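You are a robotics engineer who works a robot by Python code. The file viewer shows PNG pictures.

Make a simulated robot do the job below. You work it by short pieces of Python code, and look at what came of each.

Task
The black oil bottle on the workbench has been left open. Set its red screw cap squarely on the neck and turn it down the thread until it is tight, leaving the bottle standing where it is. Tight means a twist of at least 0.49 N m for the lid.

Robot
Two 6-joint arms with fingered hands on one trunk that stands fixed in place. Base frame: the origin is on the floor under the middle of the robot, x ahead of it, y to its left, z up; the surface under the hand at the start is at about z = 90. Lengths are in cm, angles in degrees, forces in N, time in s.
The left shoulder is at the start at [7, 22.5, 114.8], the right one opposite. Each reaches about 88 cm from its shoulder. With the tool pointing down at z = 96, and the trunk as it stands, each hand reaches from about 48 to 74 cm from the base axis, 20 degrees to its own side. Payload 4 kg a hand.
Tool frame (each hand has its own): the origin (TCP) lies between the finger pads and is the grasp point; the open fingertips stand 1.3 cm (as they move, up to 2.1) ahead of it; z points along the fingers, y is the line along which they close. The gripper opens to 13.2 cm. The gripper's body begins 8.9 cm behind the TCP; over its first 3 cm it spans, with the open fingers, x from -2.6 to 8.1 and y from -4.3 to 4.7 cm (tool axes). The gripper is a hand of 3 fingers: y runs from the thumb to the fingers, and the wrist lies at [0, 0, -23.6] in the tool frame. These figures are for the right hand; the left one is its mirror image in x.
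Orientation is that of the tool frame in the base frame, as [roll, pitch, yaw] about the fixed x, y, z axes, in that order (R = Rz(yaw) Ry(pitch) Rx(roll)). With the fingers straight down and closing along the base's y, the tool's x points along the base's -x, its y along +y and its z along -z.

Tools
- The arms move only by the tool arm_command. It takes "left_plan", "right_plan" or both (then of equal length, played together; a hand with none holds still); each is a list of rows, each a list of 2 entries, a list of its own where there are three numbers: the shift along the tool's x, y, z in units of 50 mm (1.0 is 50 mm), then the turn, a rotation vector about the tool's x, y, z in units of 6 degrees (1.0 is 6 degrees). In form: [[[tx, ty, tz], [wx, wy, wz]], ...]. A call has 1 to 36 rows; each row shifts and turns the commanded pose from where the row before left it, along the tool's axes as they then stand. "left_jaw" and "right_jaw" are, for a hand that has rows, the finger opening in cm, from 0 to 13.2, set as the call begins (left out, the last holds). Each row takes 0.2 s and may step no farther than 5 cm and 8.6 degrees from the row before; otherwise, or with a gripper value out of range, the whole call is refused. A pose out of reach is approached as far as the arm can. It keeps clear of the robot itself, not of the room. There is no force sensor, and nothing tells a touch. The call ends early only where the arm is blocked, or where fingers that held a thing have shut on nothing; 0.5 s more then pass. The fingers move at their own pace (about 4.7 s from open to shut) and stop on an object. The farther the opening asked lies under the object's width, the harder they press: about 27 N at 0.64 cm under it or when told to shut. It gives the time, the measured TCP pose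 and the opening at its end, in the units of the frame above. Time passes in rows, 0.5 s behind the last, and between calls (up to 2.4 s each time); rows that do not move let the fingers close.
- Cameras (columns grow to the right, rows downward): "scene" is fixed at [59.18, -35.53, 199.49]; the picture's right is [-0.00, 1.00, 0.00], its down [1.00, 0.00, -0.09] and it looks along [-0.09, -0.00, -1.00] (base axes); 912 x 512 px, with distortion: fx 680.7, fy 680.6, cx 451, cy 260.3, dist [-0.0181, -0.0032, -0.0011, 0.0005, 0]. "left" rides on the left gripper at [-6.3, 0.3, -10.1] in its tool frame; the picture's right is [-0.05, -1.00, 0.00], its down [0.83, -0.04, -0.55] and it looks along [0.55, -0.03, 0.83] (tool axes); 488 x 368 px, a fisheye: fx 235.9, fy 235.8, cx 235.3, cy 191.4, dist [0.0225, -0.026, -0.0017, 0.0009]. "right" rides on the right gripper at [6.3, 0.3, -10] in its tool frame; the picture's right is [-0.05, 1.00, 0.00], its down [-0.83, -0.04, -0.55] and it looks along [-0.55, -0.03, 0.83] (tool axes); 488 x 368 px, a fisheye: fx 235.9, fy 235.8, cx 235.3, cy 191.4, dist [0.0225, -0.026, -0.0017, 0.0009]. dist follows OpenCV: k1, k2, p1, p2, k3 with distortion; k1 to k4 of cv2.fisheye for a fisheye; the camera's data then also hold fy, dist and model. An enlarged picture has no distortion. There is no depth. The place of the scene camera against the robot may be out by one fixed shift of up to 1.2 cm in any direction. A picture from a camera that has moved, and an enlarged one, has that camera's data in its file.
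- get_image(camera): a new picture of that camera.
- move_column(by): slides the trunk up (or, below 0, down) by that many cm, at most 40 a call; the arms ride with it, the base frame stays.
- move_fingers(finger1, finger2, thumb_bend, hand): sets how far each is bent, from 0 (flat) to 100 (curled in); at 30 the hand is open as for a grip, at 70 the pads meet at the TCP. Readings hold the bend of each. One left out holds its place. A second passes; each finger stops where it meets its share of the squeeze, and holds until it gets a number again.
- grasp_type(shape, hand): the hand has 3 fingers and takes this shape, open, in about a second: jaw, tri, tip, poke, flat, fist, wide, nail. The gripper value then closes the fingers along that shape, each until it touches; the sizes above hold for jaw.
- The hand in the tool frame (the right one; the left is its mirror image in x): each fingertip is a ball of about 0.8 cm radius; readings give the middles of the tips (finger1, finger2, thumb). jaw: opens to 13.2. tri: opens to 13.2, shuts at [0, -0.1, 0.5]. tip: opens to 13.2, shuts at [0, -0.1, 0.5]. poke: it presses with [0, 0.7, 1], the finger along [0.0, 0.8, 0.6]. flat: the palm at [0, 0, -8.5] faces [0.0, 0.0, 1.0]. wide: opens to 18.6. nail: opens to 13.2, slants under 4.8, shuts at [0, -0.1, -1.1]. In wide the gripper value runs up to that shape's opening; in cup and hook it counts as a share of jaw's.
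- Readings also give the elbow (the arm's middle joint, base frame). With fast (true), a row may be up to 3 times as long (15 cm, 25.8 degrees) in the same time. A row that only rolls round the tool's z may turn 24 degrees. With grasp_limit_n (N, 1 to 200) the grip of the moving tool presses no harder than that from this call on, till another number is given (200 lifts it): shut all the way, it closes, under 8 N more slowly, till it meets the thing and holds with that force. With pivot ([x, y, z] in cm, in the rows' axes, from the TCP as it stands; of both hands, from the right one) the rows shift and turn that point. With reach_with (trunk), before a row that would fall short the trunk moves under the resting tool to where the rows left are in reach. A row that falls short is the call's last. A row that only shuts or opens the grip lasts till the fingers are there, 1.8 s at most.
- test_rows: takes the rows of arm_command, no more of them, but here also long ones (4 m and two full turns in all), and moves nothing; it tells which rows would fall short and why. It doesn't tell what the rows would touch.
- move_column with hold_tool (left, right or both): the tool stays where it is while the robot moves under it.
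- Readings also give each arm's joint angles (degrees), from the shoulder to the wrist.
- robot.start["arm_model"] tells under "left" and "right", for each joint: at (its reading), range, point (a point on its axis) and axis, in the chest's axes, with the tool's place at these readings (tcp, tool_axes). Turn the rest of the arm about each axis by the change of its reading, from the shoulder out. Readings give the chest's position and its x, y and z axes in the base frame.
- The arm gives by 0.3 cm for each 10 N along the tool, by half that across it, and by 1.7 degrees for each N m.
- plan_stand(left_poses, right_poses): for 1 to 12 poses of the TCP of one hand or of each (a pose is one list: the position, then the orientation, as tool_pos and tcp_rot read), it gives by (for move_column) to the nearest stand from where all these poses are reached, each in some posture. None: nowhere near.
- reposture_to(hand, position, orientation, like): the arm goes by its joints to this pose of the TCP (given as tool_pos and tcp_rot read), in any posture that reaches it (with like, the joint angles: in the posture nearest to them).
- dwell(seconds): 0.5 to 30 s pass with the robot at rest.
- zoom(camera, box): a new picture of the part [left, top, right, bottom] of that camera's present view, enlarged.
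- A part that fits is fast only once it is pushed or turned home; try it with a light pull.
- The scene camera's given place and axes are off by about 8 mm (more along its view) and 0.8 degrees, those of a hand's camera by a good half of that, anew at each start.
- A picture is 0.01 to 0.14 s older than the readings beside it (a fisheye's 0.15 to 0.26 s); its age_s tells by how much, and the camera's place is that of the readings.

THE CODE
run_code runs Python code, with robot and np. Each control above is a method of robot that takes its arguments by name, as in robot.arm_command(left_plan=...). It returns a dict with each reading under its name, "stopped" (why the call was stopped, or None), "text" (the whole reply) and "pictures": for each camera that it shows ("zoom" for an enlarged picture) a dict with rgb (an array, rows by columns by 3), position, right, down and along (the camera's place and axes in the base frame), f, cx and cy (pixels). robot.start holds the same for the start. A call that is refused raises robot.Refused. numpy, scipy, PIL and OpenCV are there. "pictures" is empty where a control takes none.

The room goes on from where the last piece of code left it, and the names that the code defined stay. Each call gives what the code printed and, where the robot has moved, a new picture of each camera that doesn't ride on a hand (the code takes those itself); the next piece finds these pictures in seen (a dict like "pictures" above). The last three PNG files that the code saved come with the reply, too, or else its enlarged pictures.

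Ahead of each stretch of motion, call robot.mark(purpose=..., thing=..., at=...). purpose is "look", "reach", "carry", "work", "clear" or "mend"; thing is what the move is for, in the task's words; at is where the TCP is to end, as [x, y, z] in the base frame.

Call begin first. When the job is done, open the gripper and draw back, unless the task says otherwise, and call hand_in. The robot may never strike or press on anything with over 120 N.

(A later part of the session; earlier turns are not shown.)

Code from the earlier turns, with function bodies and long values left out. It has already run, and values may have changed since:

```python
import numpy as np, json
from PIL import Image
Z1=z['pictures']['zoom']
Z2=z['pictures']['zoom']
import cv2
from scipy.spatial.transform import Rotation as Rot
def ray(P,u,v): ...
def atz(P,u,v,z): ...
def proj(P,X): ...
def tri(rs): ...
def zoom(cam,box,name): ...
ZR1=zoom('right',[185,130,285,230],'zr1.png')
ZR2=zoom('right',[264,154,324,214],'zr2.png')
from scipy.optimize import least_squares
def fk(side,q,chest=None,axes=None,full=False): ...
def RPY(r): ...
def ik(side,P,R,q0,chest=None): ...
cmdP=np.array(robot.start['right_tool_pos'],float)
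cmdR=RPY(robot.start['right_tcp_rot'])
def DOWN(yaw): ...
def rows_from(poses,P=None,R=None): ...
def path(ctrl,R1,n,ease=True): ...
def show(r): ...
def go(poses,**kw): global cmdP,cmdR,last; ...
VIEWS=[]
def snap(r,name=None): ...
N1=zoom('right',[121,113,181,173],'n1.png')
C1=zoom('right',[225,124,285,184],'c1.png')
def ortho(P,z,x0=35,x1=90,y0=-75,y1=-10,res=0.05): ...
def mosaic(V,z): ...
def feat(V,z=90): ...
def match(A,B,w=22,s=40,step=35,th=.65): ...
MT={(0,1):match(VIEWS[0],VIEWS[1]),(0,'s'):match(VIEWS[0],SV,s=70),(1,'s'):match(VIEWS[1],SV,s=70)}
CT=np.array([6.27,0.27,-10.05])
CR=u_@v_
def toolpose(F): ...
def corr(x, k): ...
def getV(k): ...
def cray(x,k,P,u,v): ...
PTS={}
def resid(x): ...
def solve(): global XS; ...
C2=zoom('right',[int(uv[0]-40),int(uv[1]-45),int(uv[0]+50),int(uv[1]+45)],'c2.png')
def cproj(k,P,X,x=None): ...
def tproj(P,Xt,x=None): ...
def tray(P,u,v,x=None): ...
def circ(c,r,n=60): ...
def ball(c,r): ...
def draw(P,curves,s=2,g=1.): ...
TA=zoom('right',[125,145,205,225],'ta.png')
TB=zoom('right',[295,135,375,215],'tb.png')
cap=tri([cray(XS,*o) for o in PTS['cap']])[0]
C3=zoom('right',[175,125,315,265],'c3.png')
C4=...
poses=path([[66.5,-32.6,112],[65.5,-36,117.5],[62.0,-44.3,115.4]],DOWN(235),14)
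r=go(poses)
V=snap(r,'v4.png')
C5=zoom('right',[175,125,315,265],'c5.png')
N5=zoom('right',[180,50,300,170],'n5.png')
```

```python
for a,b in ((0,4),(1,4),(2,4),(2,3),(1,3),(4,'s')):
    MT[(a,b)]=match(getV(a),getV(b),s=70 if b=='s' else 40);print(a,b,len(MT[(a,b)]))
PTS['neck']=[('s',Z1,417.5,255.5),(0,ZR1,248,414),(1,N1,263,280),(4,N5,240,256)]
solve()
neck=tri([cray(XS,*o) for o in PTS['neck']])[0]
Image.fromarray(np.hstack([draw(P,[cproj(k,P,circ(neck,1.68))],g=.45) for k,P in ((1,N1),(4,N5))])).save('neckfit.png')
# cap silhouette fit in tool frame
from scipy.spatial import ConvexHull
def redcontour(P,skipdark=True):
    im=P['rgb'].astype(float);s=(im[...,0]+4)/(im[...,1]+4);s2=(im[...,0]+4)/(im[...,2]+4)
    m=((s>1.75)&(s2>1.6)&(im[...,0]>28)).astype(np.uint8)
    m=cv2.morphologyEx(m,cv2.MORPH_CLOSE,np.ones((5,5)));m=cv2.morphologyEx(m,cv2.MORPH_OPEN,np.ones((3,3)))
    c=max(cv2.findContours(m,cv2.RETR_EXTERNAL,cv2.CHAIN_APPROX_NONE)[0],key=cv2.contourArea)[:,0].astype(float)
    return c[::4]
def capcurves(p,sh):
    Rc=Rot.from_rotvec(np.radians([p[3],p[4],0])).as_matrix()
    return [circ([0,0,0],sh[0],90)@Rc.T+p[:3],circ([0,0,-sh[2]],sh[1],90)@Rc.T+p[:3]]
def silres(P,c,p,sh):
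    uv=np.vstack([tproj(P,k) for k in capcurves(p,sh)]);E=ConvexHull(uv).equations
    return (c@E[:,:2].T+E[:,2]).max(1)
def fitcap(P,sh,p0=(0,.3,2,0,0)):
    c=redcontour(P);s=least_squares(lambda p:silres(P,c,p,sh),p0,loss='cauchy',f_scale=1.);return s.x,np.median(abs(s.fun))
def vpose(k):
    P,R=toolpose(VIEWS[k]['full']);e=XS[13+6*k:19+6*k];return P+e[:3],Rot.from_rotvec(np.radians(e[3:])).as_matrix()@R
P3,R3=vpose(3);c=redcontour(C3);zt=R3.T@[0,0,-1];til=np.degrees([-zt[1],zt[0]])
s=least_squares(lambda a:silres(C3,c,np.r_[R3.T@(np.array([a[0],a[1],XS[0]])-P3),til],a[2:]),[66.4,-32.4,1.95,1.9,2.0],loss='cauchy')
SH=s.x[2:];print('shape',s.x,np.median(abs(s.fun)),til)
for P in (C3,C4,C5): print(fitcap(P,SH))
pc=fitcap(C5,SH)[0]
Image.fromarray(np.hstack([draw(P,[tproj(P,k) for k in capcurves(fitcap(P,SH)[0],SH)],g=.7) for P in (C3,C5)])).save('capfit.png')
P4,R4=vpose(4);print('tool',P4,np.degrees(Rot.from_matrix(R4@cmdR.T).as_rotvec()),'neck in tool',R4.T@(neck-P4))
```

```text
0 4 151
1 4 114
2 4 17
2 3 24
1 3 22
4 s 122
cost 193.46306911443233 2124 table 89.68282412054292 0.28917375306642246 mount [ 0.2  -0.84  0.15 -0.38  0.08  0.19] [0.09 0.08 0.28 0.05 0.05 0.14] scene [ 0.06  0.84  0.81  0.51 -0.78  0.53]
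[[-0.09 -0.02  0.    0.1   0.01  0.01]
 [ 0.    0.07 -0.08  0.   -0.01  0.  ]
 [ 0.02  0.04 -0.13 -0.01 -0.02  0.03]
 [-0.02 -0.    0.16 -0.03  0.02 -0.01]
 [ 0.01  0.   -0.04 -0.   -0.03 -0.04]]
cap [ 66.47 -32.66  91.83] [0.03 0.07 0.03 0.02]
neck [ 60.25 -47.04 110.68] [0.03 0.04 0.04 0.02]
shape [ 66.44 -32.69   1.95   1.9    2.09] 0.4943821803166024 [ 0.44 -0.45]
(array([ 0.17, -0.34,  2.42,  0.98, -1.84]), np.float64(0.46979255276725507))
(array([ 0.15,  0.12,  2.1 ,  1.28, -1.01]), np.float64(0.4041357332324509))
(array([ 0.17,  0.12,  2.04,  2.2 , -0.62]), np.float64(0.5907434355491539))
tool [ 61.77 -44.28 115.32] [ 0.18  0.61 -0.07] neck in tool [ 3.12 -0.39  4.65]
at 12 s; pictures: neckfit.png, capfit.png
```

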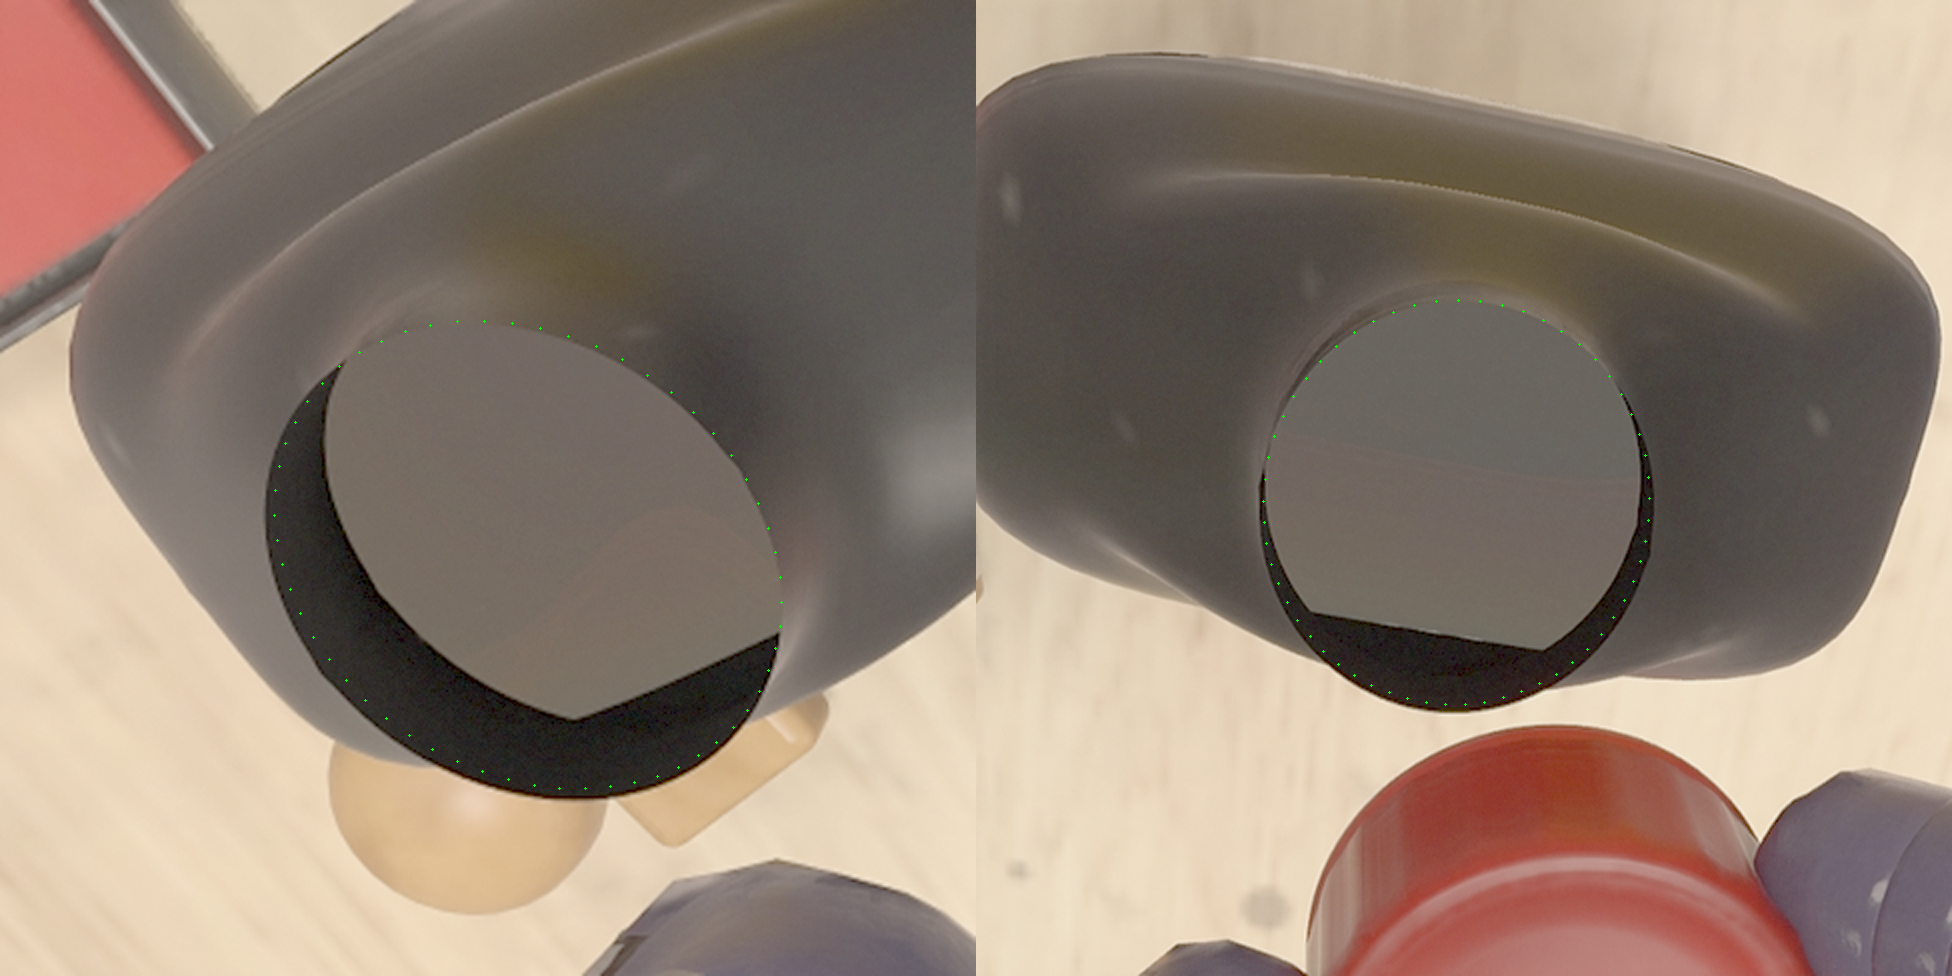

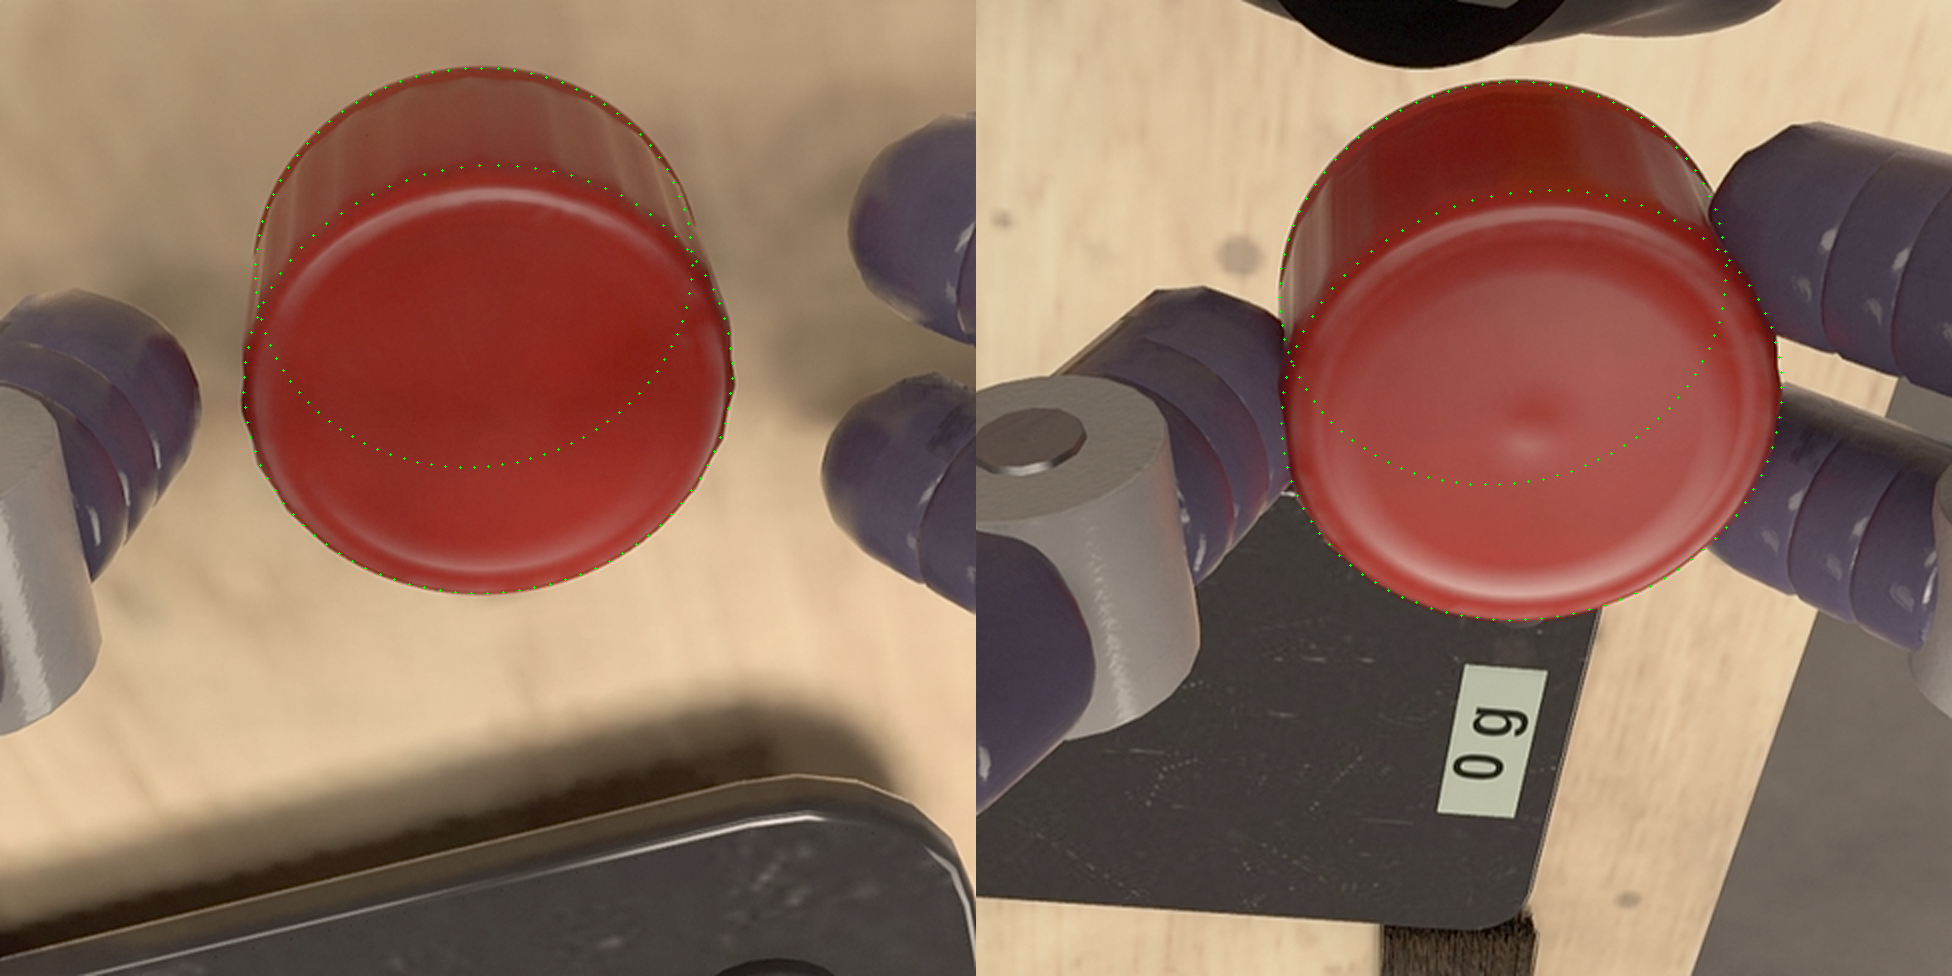

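```python
CAPT=np.array([0.16,0.12,2.05])
Rc=Rot.from_rotvec(np.radians([-.15,-.45,0])).as_matrix()
des=neck-DOWN(235)@CAPT+[0,0,.45];print(des)
tgt=des-np.array([-.2,.03,-.05])
robot.mark(purpose='carry',thing='red screw cap',at=[float(des[0]),float(des[1]),112.0])
r=go(path([[tgt[0],tgt[1],115.0],tgt],Rc@DOWN(235),6))
V=snap(r);feat(V)
C6=zoom('right',[175,105,315,245],'c6.png')
for a,b in ((0,5),(4,5)): MT[(a,b)]=match(getV(a),getV(b))
solve();neck=tri([cray(XS,*o) for o in PTS['neck']])[0]
P5,R5=vpose(5);print('neck in tool',R5.T@(neck-P5),'cap',fitcap(C6,SH))
```

```text
[ 60.44 -46.98 113.18]
t 14.0 stop None pos [ 60.39 -46.92 113.91] rot [-179.7, 0.2, -125.0] open 3.27 | dP [-0.25  0.09  0.68] dR [ 0.14  0.09 -0.  ]
   q [140.1, 25.7, 0.0, 46.1, -19.1, -89.8, -162.4] tips [[1.25, 2.44, 0.42], [-1.21, 2.43, 0.47], [-0.03, -2.23, 0.26]] bend [60.0, 60.0, 61.0] chest [2.09, 0.26, 114.78]
cost 248.03704470840287 2765 table 89.71523461797283 0.2886681340842328 mount [ 0.05 -0.85  0.12 -0.42  0.06 -0.01] [0.07 0.07 0.28 0.04 0.04 0.13] scene [ 0.11  0.91  0.84  0.51 -0.82  0.71]
[[-0.09 -0.02 -0.    0.04  0.01 -0.01]
 [ 0.01  0.06 -0.09 -0.04 -0.02 -0.02]
 [ 0.02  0.04 -0.14 -0.05 -0.02  0.01]
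 [-0.02 -0.    0.16 -0.03  0.01 -0.02]
 [ 0.09 -0.05 -0.05 -0.05 -0.08 -0.07]
 [-0.11  0.07 -0.    0.14  0.15  0.1 ]]
cap [ 66.59 -32.57  91.86] [0.03 0.07 0.03 0.02]
neck [ 60.4  -46.97 110.72] [0.03 0.05 0.03 0.02]
neck in tool [ 0.06 -0.05  3.28] cap (array([0.11, 0.14, 1.93, 2.92, 3.59]), np.float64(0.6006047283152611))
at 14 s; pictures: scene, c6.png
```

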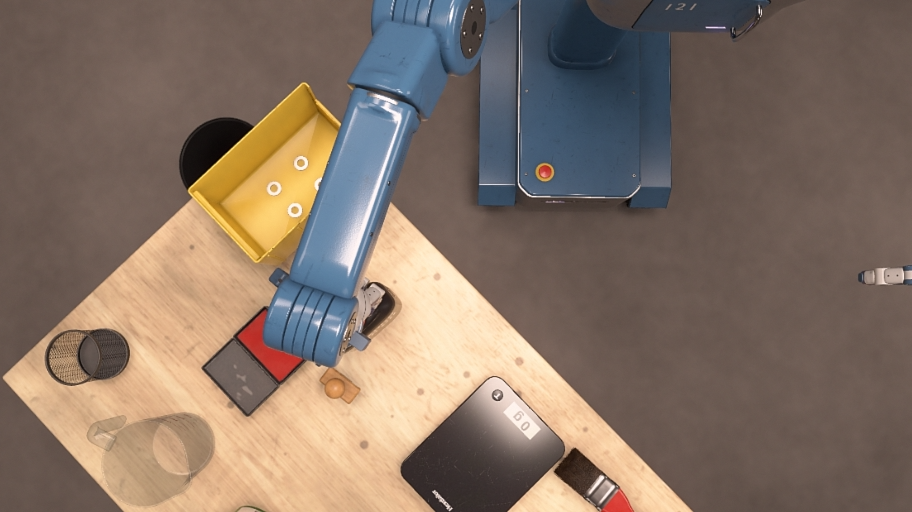

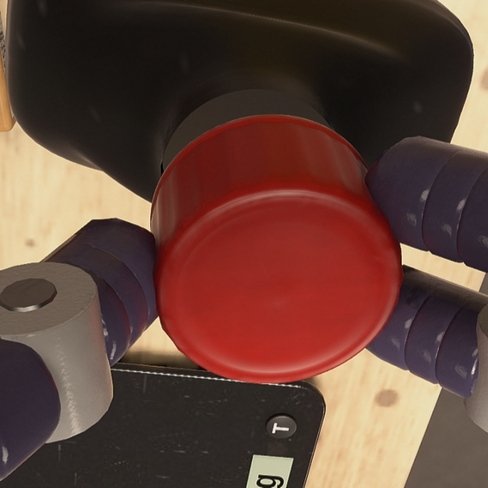

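```python
C7=zoom('right',[175,125,315,265],'c7.png')
N7=zoom('right',[205,110,305,210],'n7.png')
B7=zoom('right',[150,50,350,250],'b7.png')
print(C6['position'],C7['position'],V['full']['position'],C7['age_s'])
for P in (C3,C4,C5,C6,C7): print(fitcap(P,SH))
p7=fitcap(C7,SH)[0]
a=draw(C5,[],g=.6);b=draw(C7,[],g=.6)
Image.fromarray(np.hstack([a,b])).save('cmp.png')
Image.fromarray(np.hstack([draw(N7,[cproj(5,N7,circ(neck,1.71))],g=.45),draw(B7,[],g=.5)])).save('n7.png')
S7=zoom('scene',[300,260,420,380],'s7.png')
Image.fromarray(np.vstack([Z1['rgb'],S7['rgb']])).save('s7.png')
print(r['text'])
```

```text
[ 56.64 -51.91 124.05] [ 56.64 -51.91 124.05] [ 56.64 -51.91 124.05] 0.189
(array([ 0.02, -0.31,  2.38,  0.93, -1.87]), np.float64(0.46817900819222213))
(array([ 0.  ,  0.14,  2.06,  1.22, -1.08]), np.float64(0.39531698726888465))
(array([ 0.02,  0.14,  2.  ,  2.14, -0.68]), np.float64(0.6003370333937283))
(array([0.11, 0.14, 1.93, 2.92, 3.59]), np.float64(0.6006047283152611))
(array([0.13, 0.15, 1.91, 2.7 , 3.91]), np.float64(0.5823780531268063))
t: 14.0
left_tool_pos: [54.55, 22.67, 121.75]
left_tcp_rot: [-179.9, -0.1, 179.9]
left_opening: 13.19
left_shape: jaw
left_bend: [30.0, 30.0, 30.0]
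left_fingertips: [[-1.21, 7.38, 0.55], [1.24, 7.4, 0.51], [-0.03, -7.47, 0.36]]
left_joint angles: [161.3, 0.0, 0.0, 73.0, 0.0, -87.5, 90.0]
left_elbow: [20.03, 22.42, 144.49]
right_tool_pos: [60.39, -46.92, 113.91]
right_tcp_rot: [-179.7, 0.2, -125.0]
right_opening: 3.27
right_shape: jaw
right_bend: [60.0, 60.0, 61.0]
right_fingertips: [[1.25, 2.44, 0.42], [-1.21, 2.43, 0.47], [-0.03, -2.23, 0.26]]
right_joint angles: [140.1, 25.7, 0.0, 46.1, -19.1, -89.8, -162.4]
right_elbow: [27.97, -36.45, 135.11]
right joints allow a turn about the tool's z of: [330.0, 0.0]
trunk travel left (down, up): [-68.1, 15.9]
chest position: [2.09, 0.26, 114.78]
chest axes: [[0.9998, 0.0, -0.0177], [-0.0001, 1.0, -0.0014], [0.0177, 0.0014, 0.9998]]
at 14 s; pictures: cmp.png, n7.png, s7.png
```

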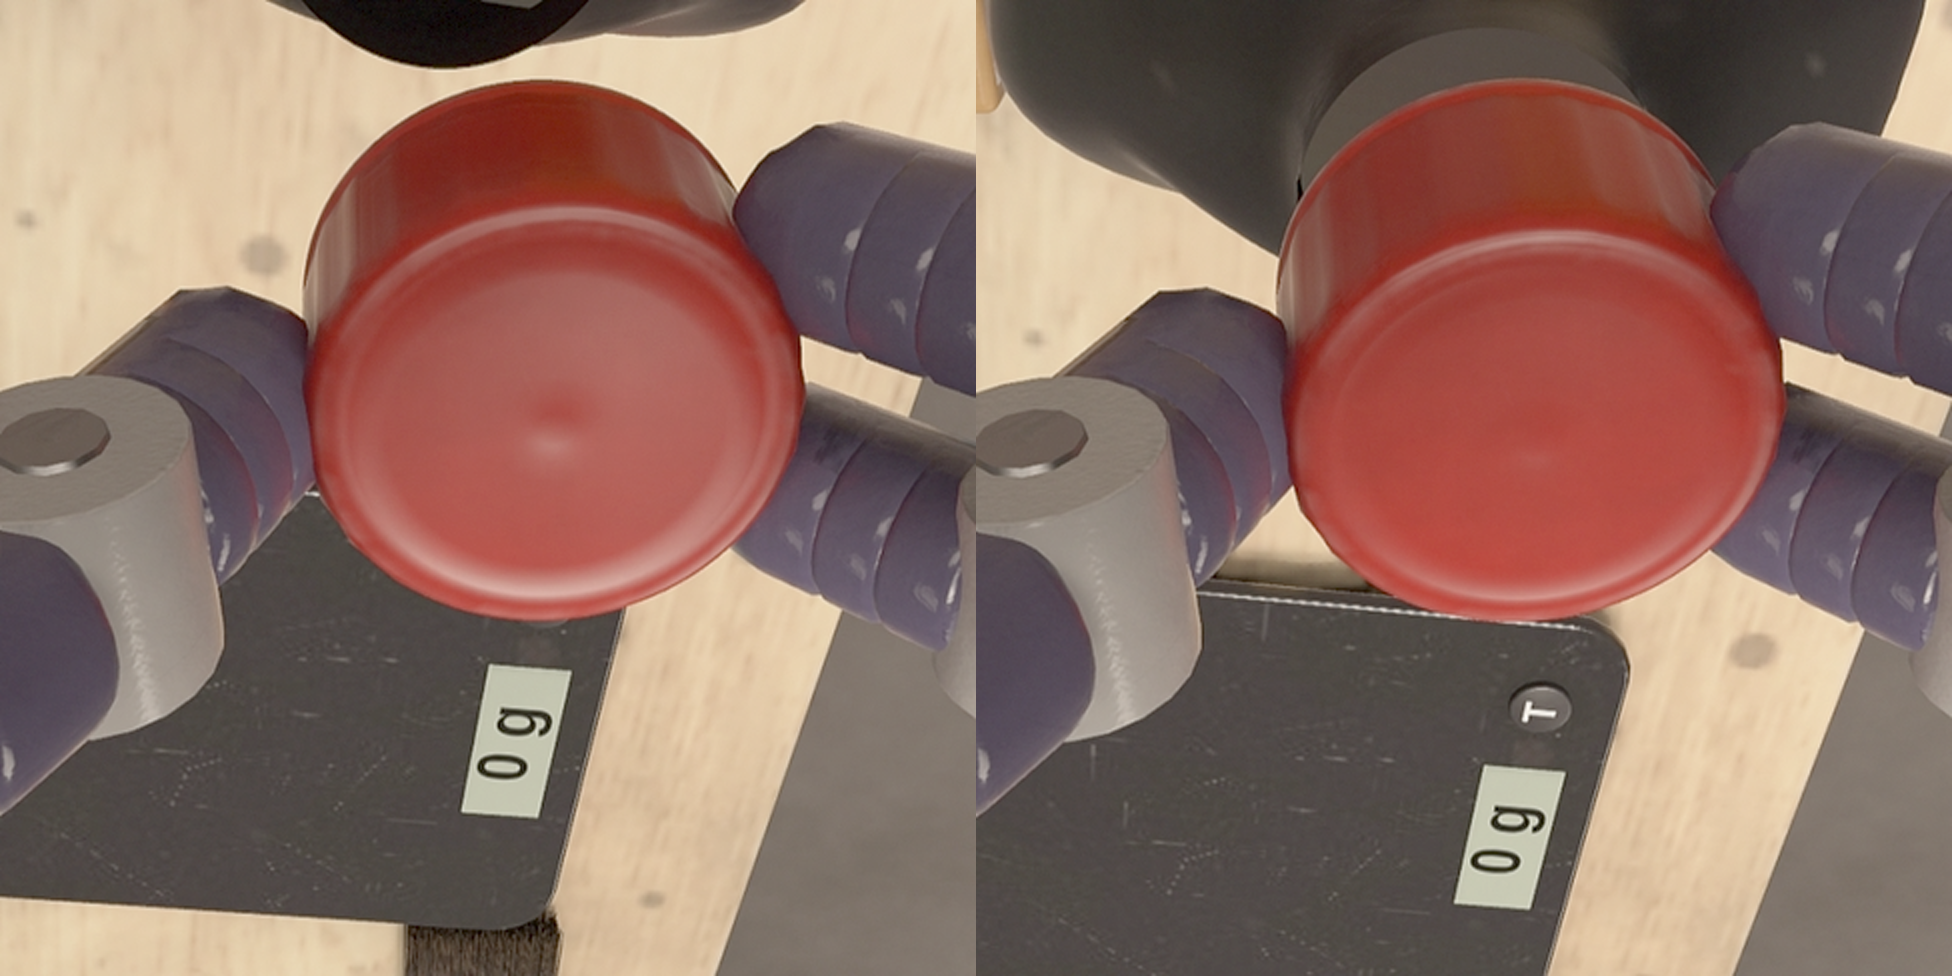

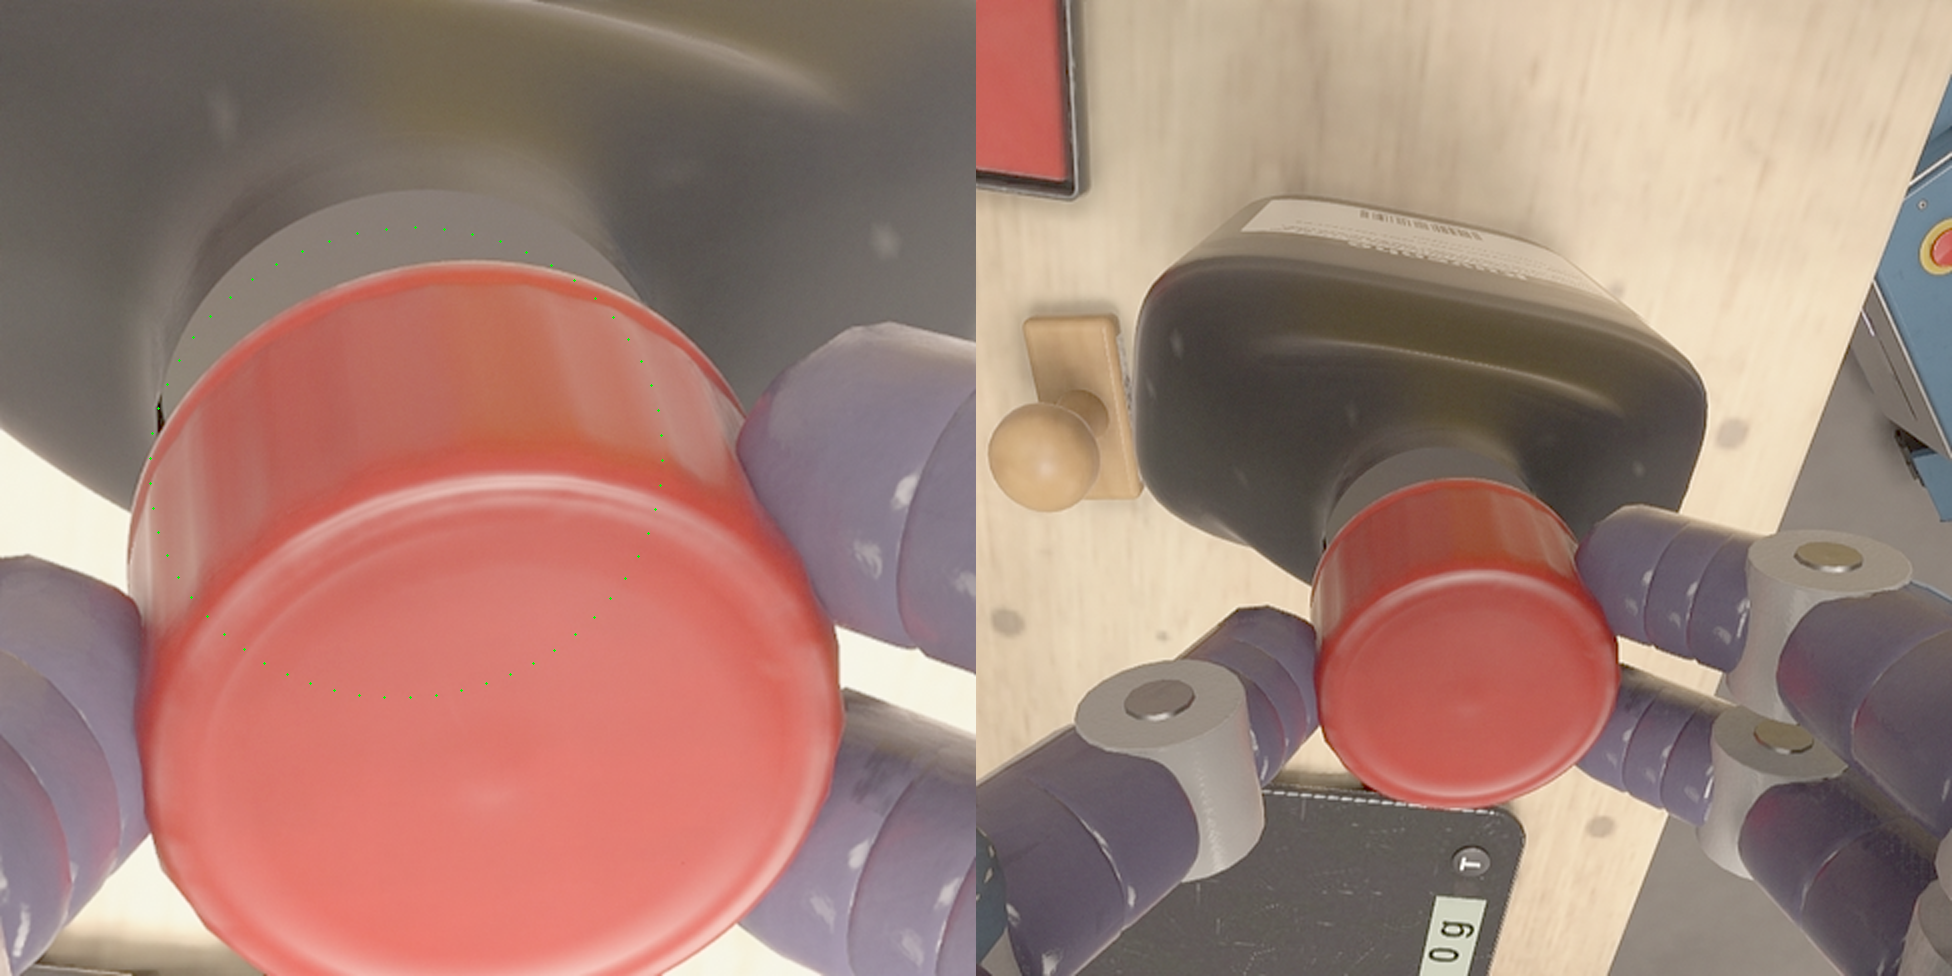

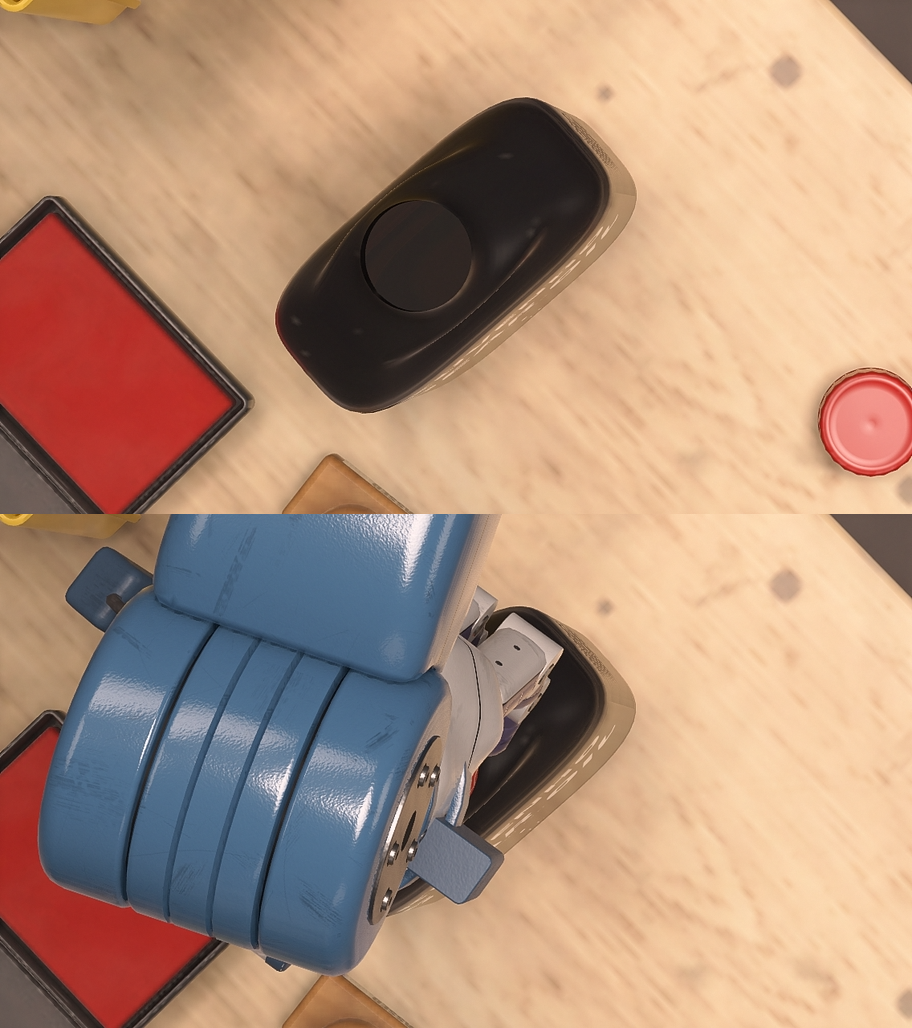

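```python
tgt=cmdP+np.array([0,0,1.15])+DOWN(235)@np.array([0,-.15,0])
robot.mark(purpose='mend',thing='red screw cap',at=[60.5,-47.0,114.3])
r=go(path([cmdP+[0,0,1.0],tgt],cmdR,3)+[(tgt,cmdR)])
V=snap(r);feat(V)
C8=zoom('right',[175,125,315,265],'c8.png');N8=zoom('right',[205,110,305,210],'n8.png')
for k in ((0,5),(4,5)): MT.pop(k)
for a,b in ((0,6),(1,6),(4,6)): MT[(a,b)]=match(getV(a),getV(b))
solve();neck=tri([cray(XS,*o) for o in PTS['neck']])[0]
P6,R6=vpose(6);p8=fitcap(C8,SH)[0];print('neck in tool',R6.T@(neck-P6),'cap',p8,fitcap(C5,SH)[0],fitcap(C3,SH)[0])
Image.fromarray(np.hstack([draw(N8,[cproj(6,N8,circ(neck,1.71))],g=.45),draw(C8,[tproj(C8,k) for k in capcurves(p8,SH)],g=.6)])).save('n8.png')
S8=zoom('scene',[300,260,420,380],'s8.png')
```

```text
t 14.9 stop None pos [ 60.66 -47.09 114.37] rot [180.0, 0.1, -125.0] open 3.25 | dP [-0.1   0.   -0.01] dR [0.23 0.39 0.  ]
   q [139.1, 25.4, 0.0, 43.4, -18.5, -91.7, -163.1] tips [[1.25, 2.44, 0.42], [-1.21, 2.43, 0.47], [0.03, -2.26, 0.27]] bend [60.0, 61.0, 61.0] chest [2.18, 0.09, 114.67]
cost 258.383182238081 3020 table 89.70186401163637 0.2887852753190345 mount [ 0.18 -0.84  0.15 -0.37  0.09  0.19] [0.07 0.07 0.28 0.04 0.04 0.13] scene [ 0.1   0.83  0.82  0.52 -0.77  0.55]
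[[-0.09 -0.02  0.01  0.1   0.01  0.03]
 [ 0.    0.06 -0.07  0.02 -0.01  0.02]
 [ 0.02  0.04 -0.12 -0.01 -0.02  0.04]
 [-0.02 -0.    0.17 -0.03  0.02 -0.  ]
 [ 0.02 -0.01 -0.03  0.01 -0.02 -0.02]
 [-0.03  0.01 -0.02 -0.    0.   -0.  ]
 [ 0.01  0.03 -0.08 -0.03 -0.02 -0.08]]
cap [ 66.48 -32.65  91.85] [0.03 0.07 0.03 0.02]
neck [ 60.27 -47.03 110.69] [0.03 0.04 0.04 0.02]
neck in tool [0.1  0.32 3.67] cap [0.17 0.14 2.03 2.86 0.21] [ 0.15  0.12  2.04  2.21 -0.62] [ 0.15 -0.33  2.42  0.98 -1.83]
at 15 s; pictures: scene, c8.png, n8.png, s8.png
```

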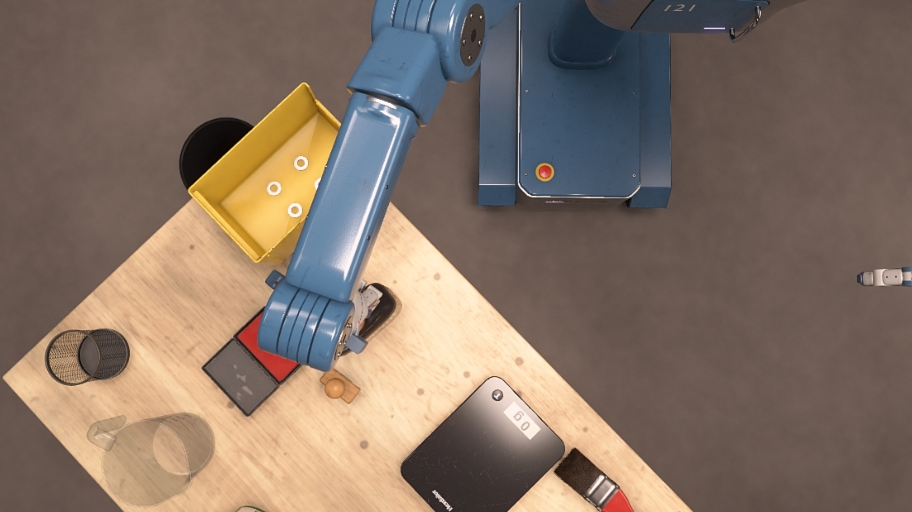

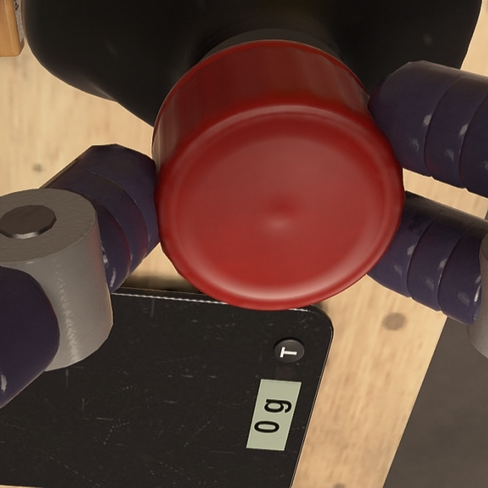

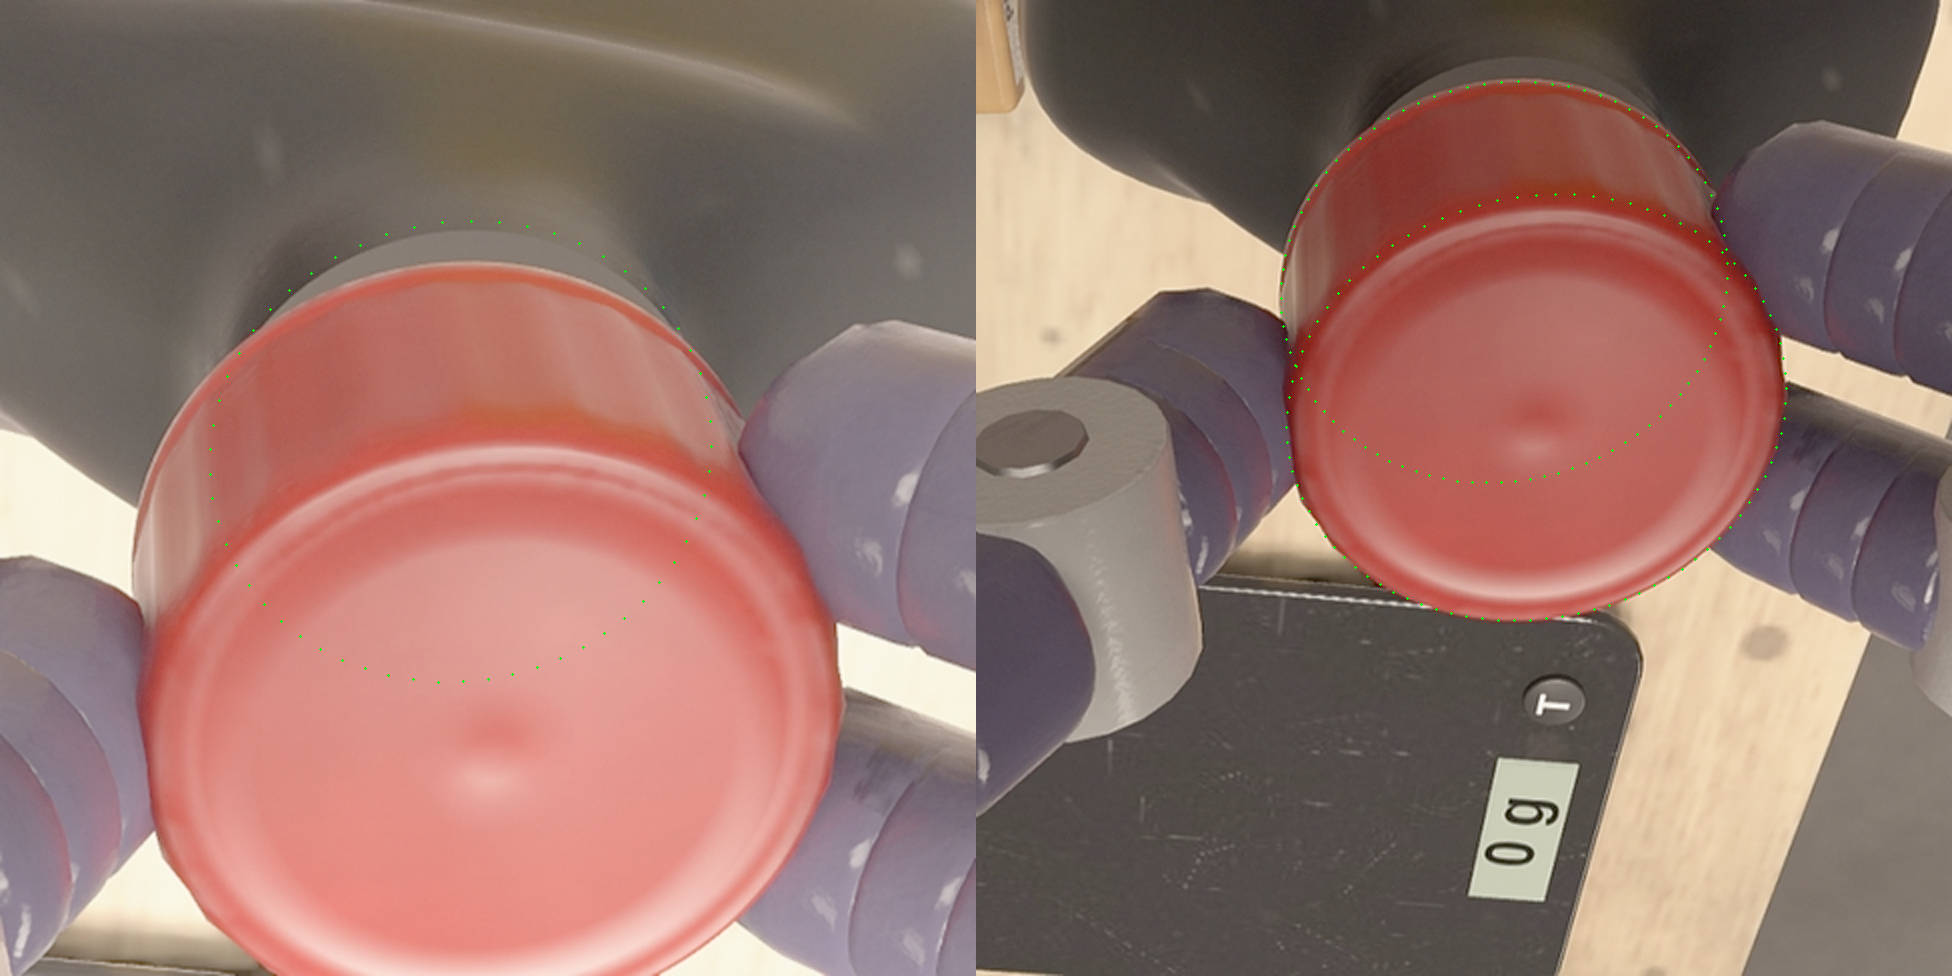

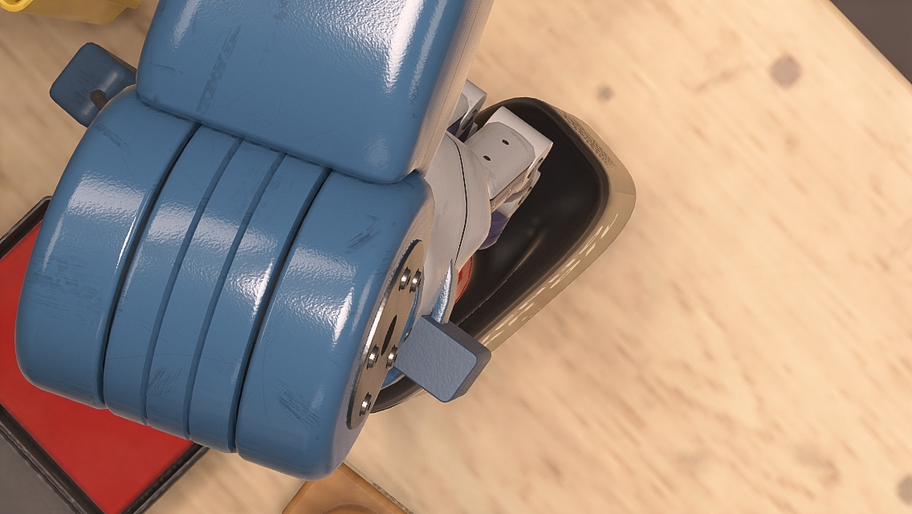

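```python
def status(name,k=None):
    V=snap(last);feat(V);k=len(VIEWS)-1
    C=zoom('right',[175,125,315,265],'tmp.png');N=zoom('right',[205,110,305,210],'tmp.png');S=zoom('scene',[300,260,420,380],name+'_s.png')
    V.update(C=C,N=N,S=S)
    for a in (0,1,4): MT[(a,k)]=match(getV(a),V)
    solve();global neck
    neck=tri([cray(XS,*o) for o in PTS['neck']])[0]
    P,R=vpose(k);p=fitcap(C,SH)[0];print('neck in tool',R.T@(neck-P),'cap',p,'cap rim base',P+R@p[:3])
    Image.fromarray(np.hstack([draw(N,[cproj(k,N,circ(neck,1.71))],g=.45),draw(C,[],g=.6)])).save(name+'.png')
    return V
p1=cmdP+DOWN(235)@np.array([-.10,.13,0])
robot.mark(purpose='carry',thing='red screw cap',at=[60.6,-46.95,113.5])
r=go([(p1,cmdR),(p1,cmdR)]+[(p1-[0,0,d],cmdR) for d in (.2,.45,.7,.9)])
V=status('d1')
```

```text
t 16.6 stop None pos [ 60.47 -46.99 113.47] rot [180.0, 0.1, -125.0] open 3.26 | dP [-0.24 -0.05 -0.01] dR [0.23 0.39 0.  ]
   q [140.1, 25.8, 0.0, 46.5, -19.0, -89.7, -162.4] tips [[1.25, 2.44, 0.42], [-1.21, 2.43, 0.47], [0.03, -2.26, 0.27]] bend [60.0, 61.0, 61.0] chest [2.19, 0.07, 114.68]
cost 328.62596508038513 3889 table 89.71088557083276 0.2885257655354237 mount [ 0.16 -0.84  0.14 -0.38  0.09  0.17] [0.06 0.07 0.28 0.04 0.04 0.13] scene [ 0.1   0.82  0.81  0.53 -0.78  0.57]
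[[-0.08 -0.02  0.    0.09 -0.    0.02]
 [ 0.    0.06 -0.08  0.01 -0.03  0.02]
 [ 0.02  0.04 -0.12 -0.01 -0.03  0.04]
 [-0.02 -0.    0.17 -0.03  0.01 -0.  ]
 [ 0.03 -0.01 -0.04  0.01 -0.04 -0.03]
 [-0.03  0.01 -0.02  0.   -0.    0.  ]
 [ 0.02  0.02 -0.09 -0.03 -0.03 -0.08]
 [-0.01  0.03  0.03 -0.01  0.07  0.02]]
cap [ 66.51 -32.64  91.86] [0.03 0.07 0.03 0.02]
neck [ 60.29 -47.02 110.7 ] [0.03 0.05 0.04 0.02]
neck in tool [0.11 0.09 2.86] cap [0.16 0.13 2.01 2.2  0.71] cap rim base [ 60.22 -47.05 111.54]
at 17 s; pictures: scene, tmp.png, d1_s.png, d1.png
```

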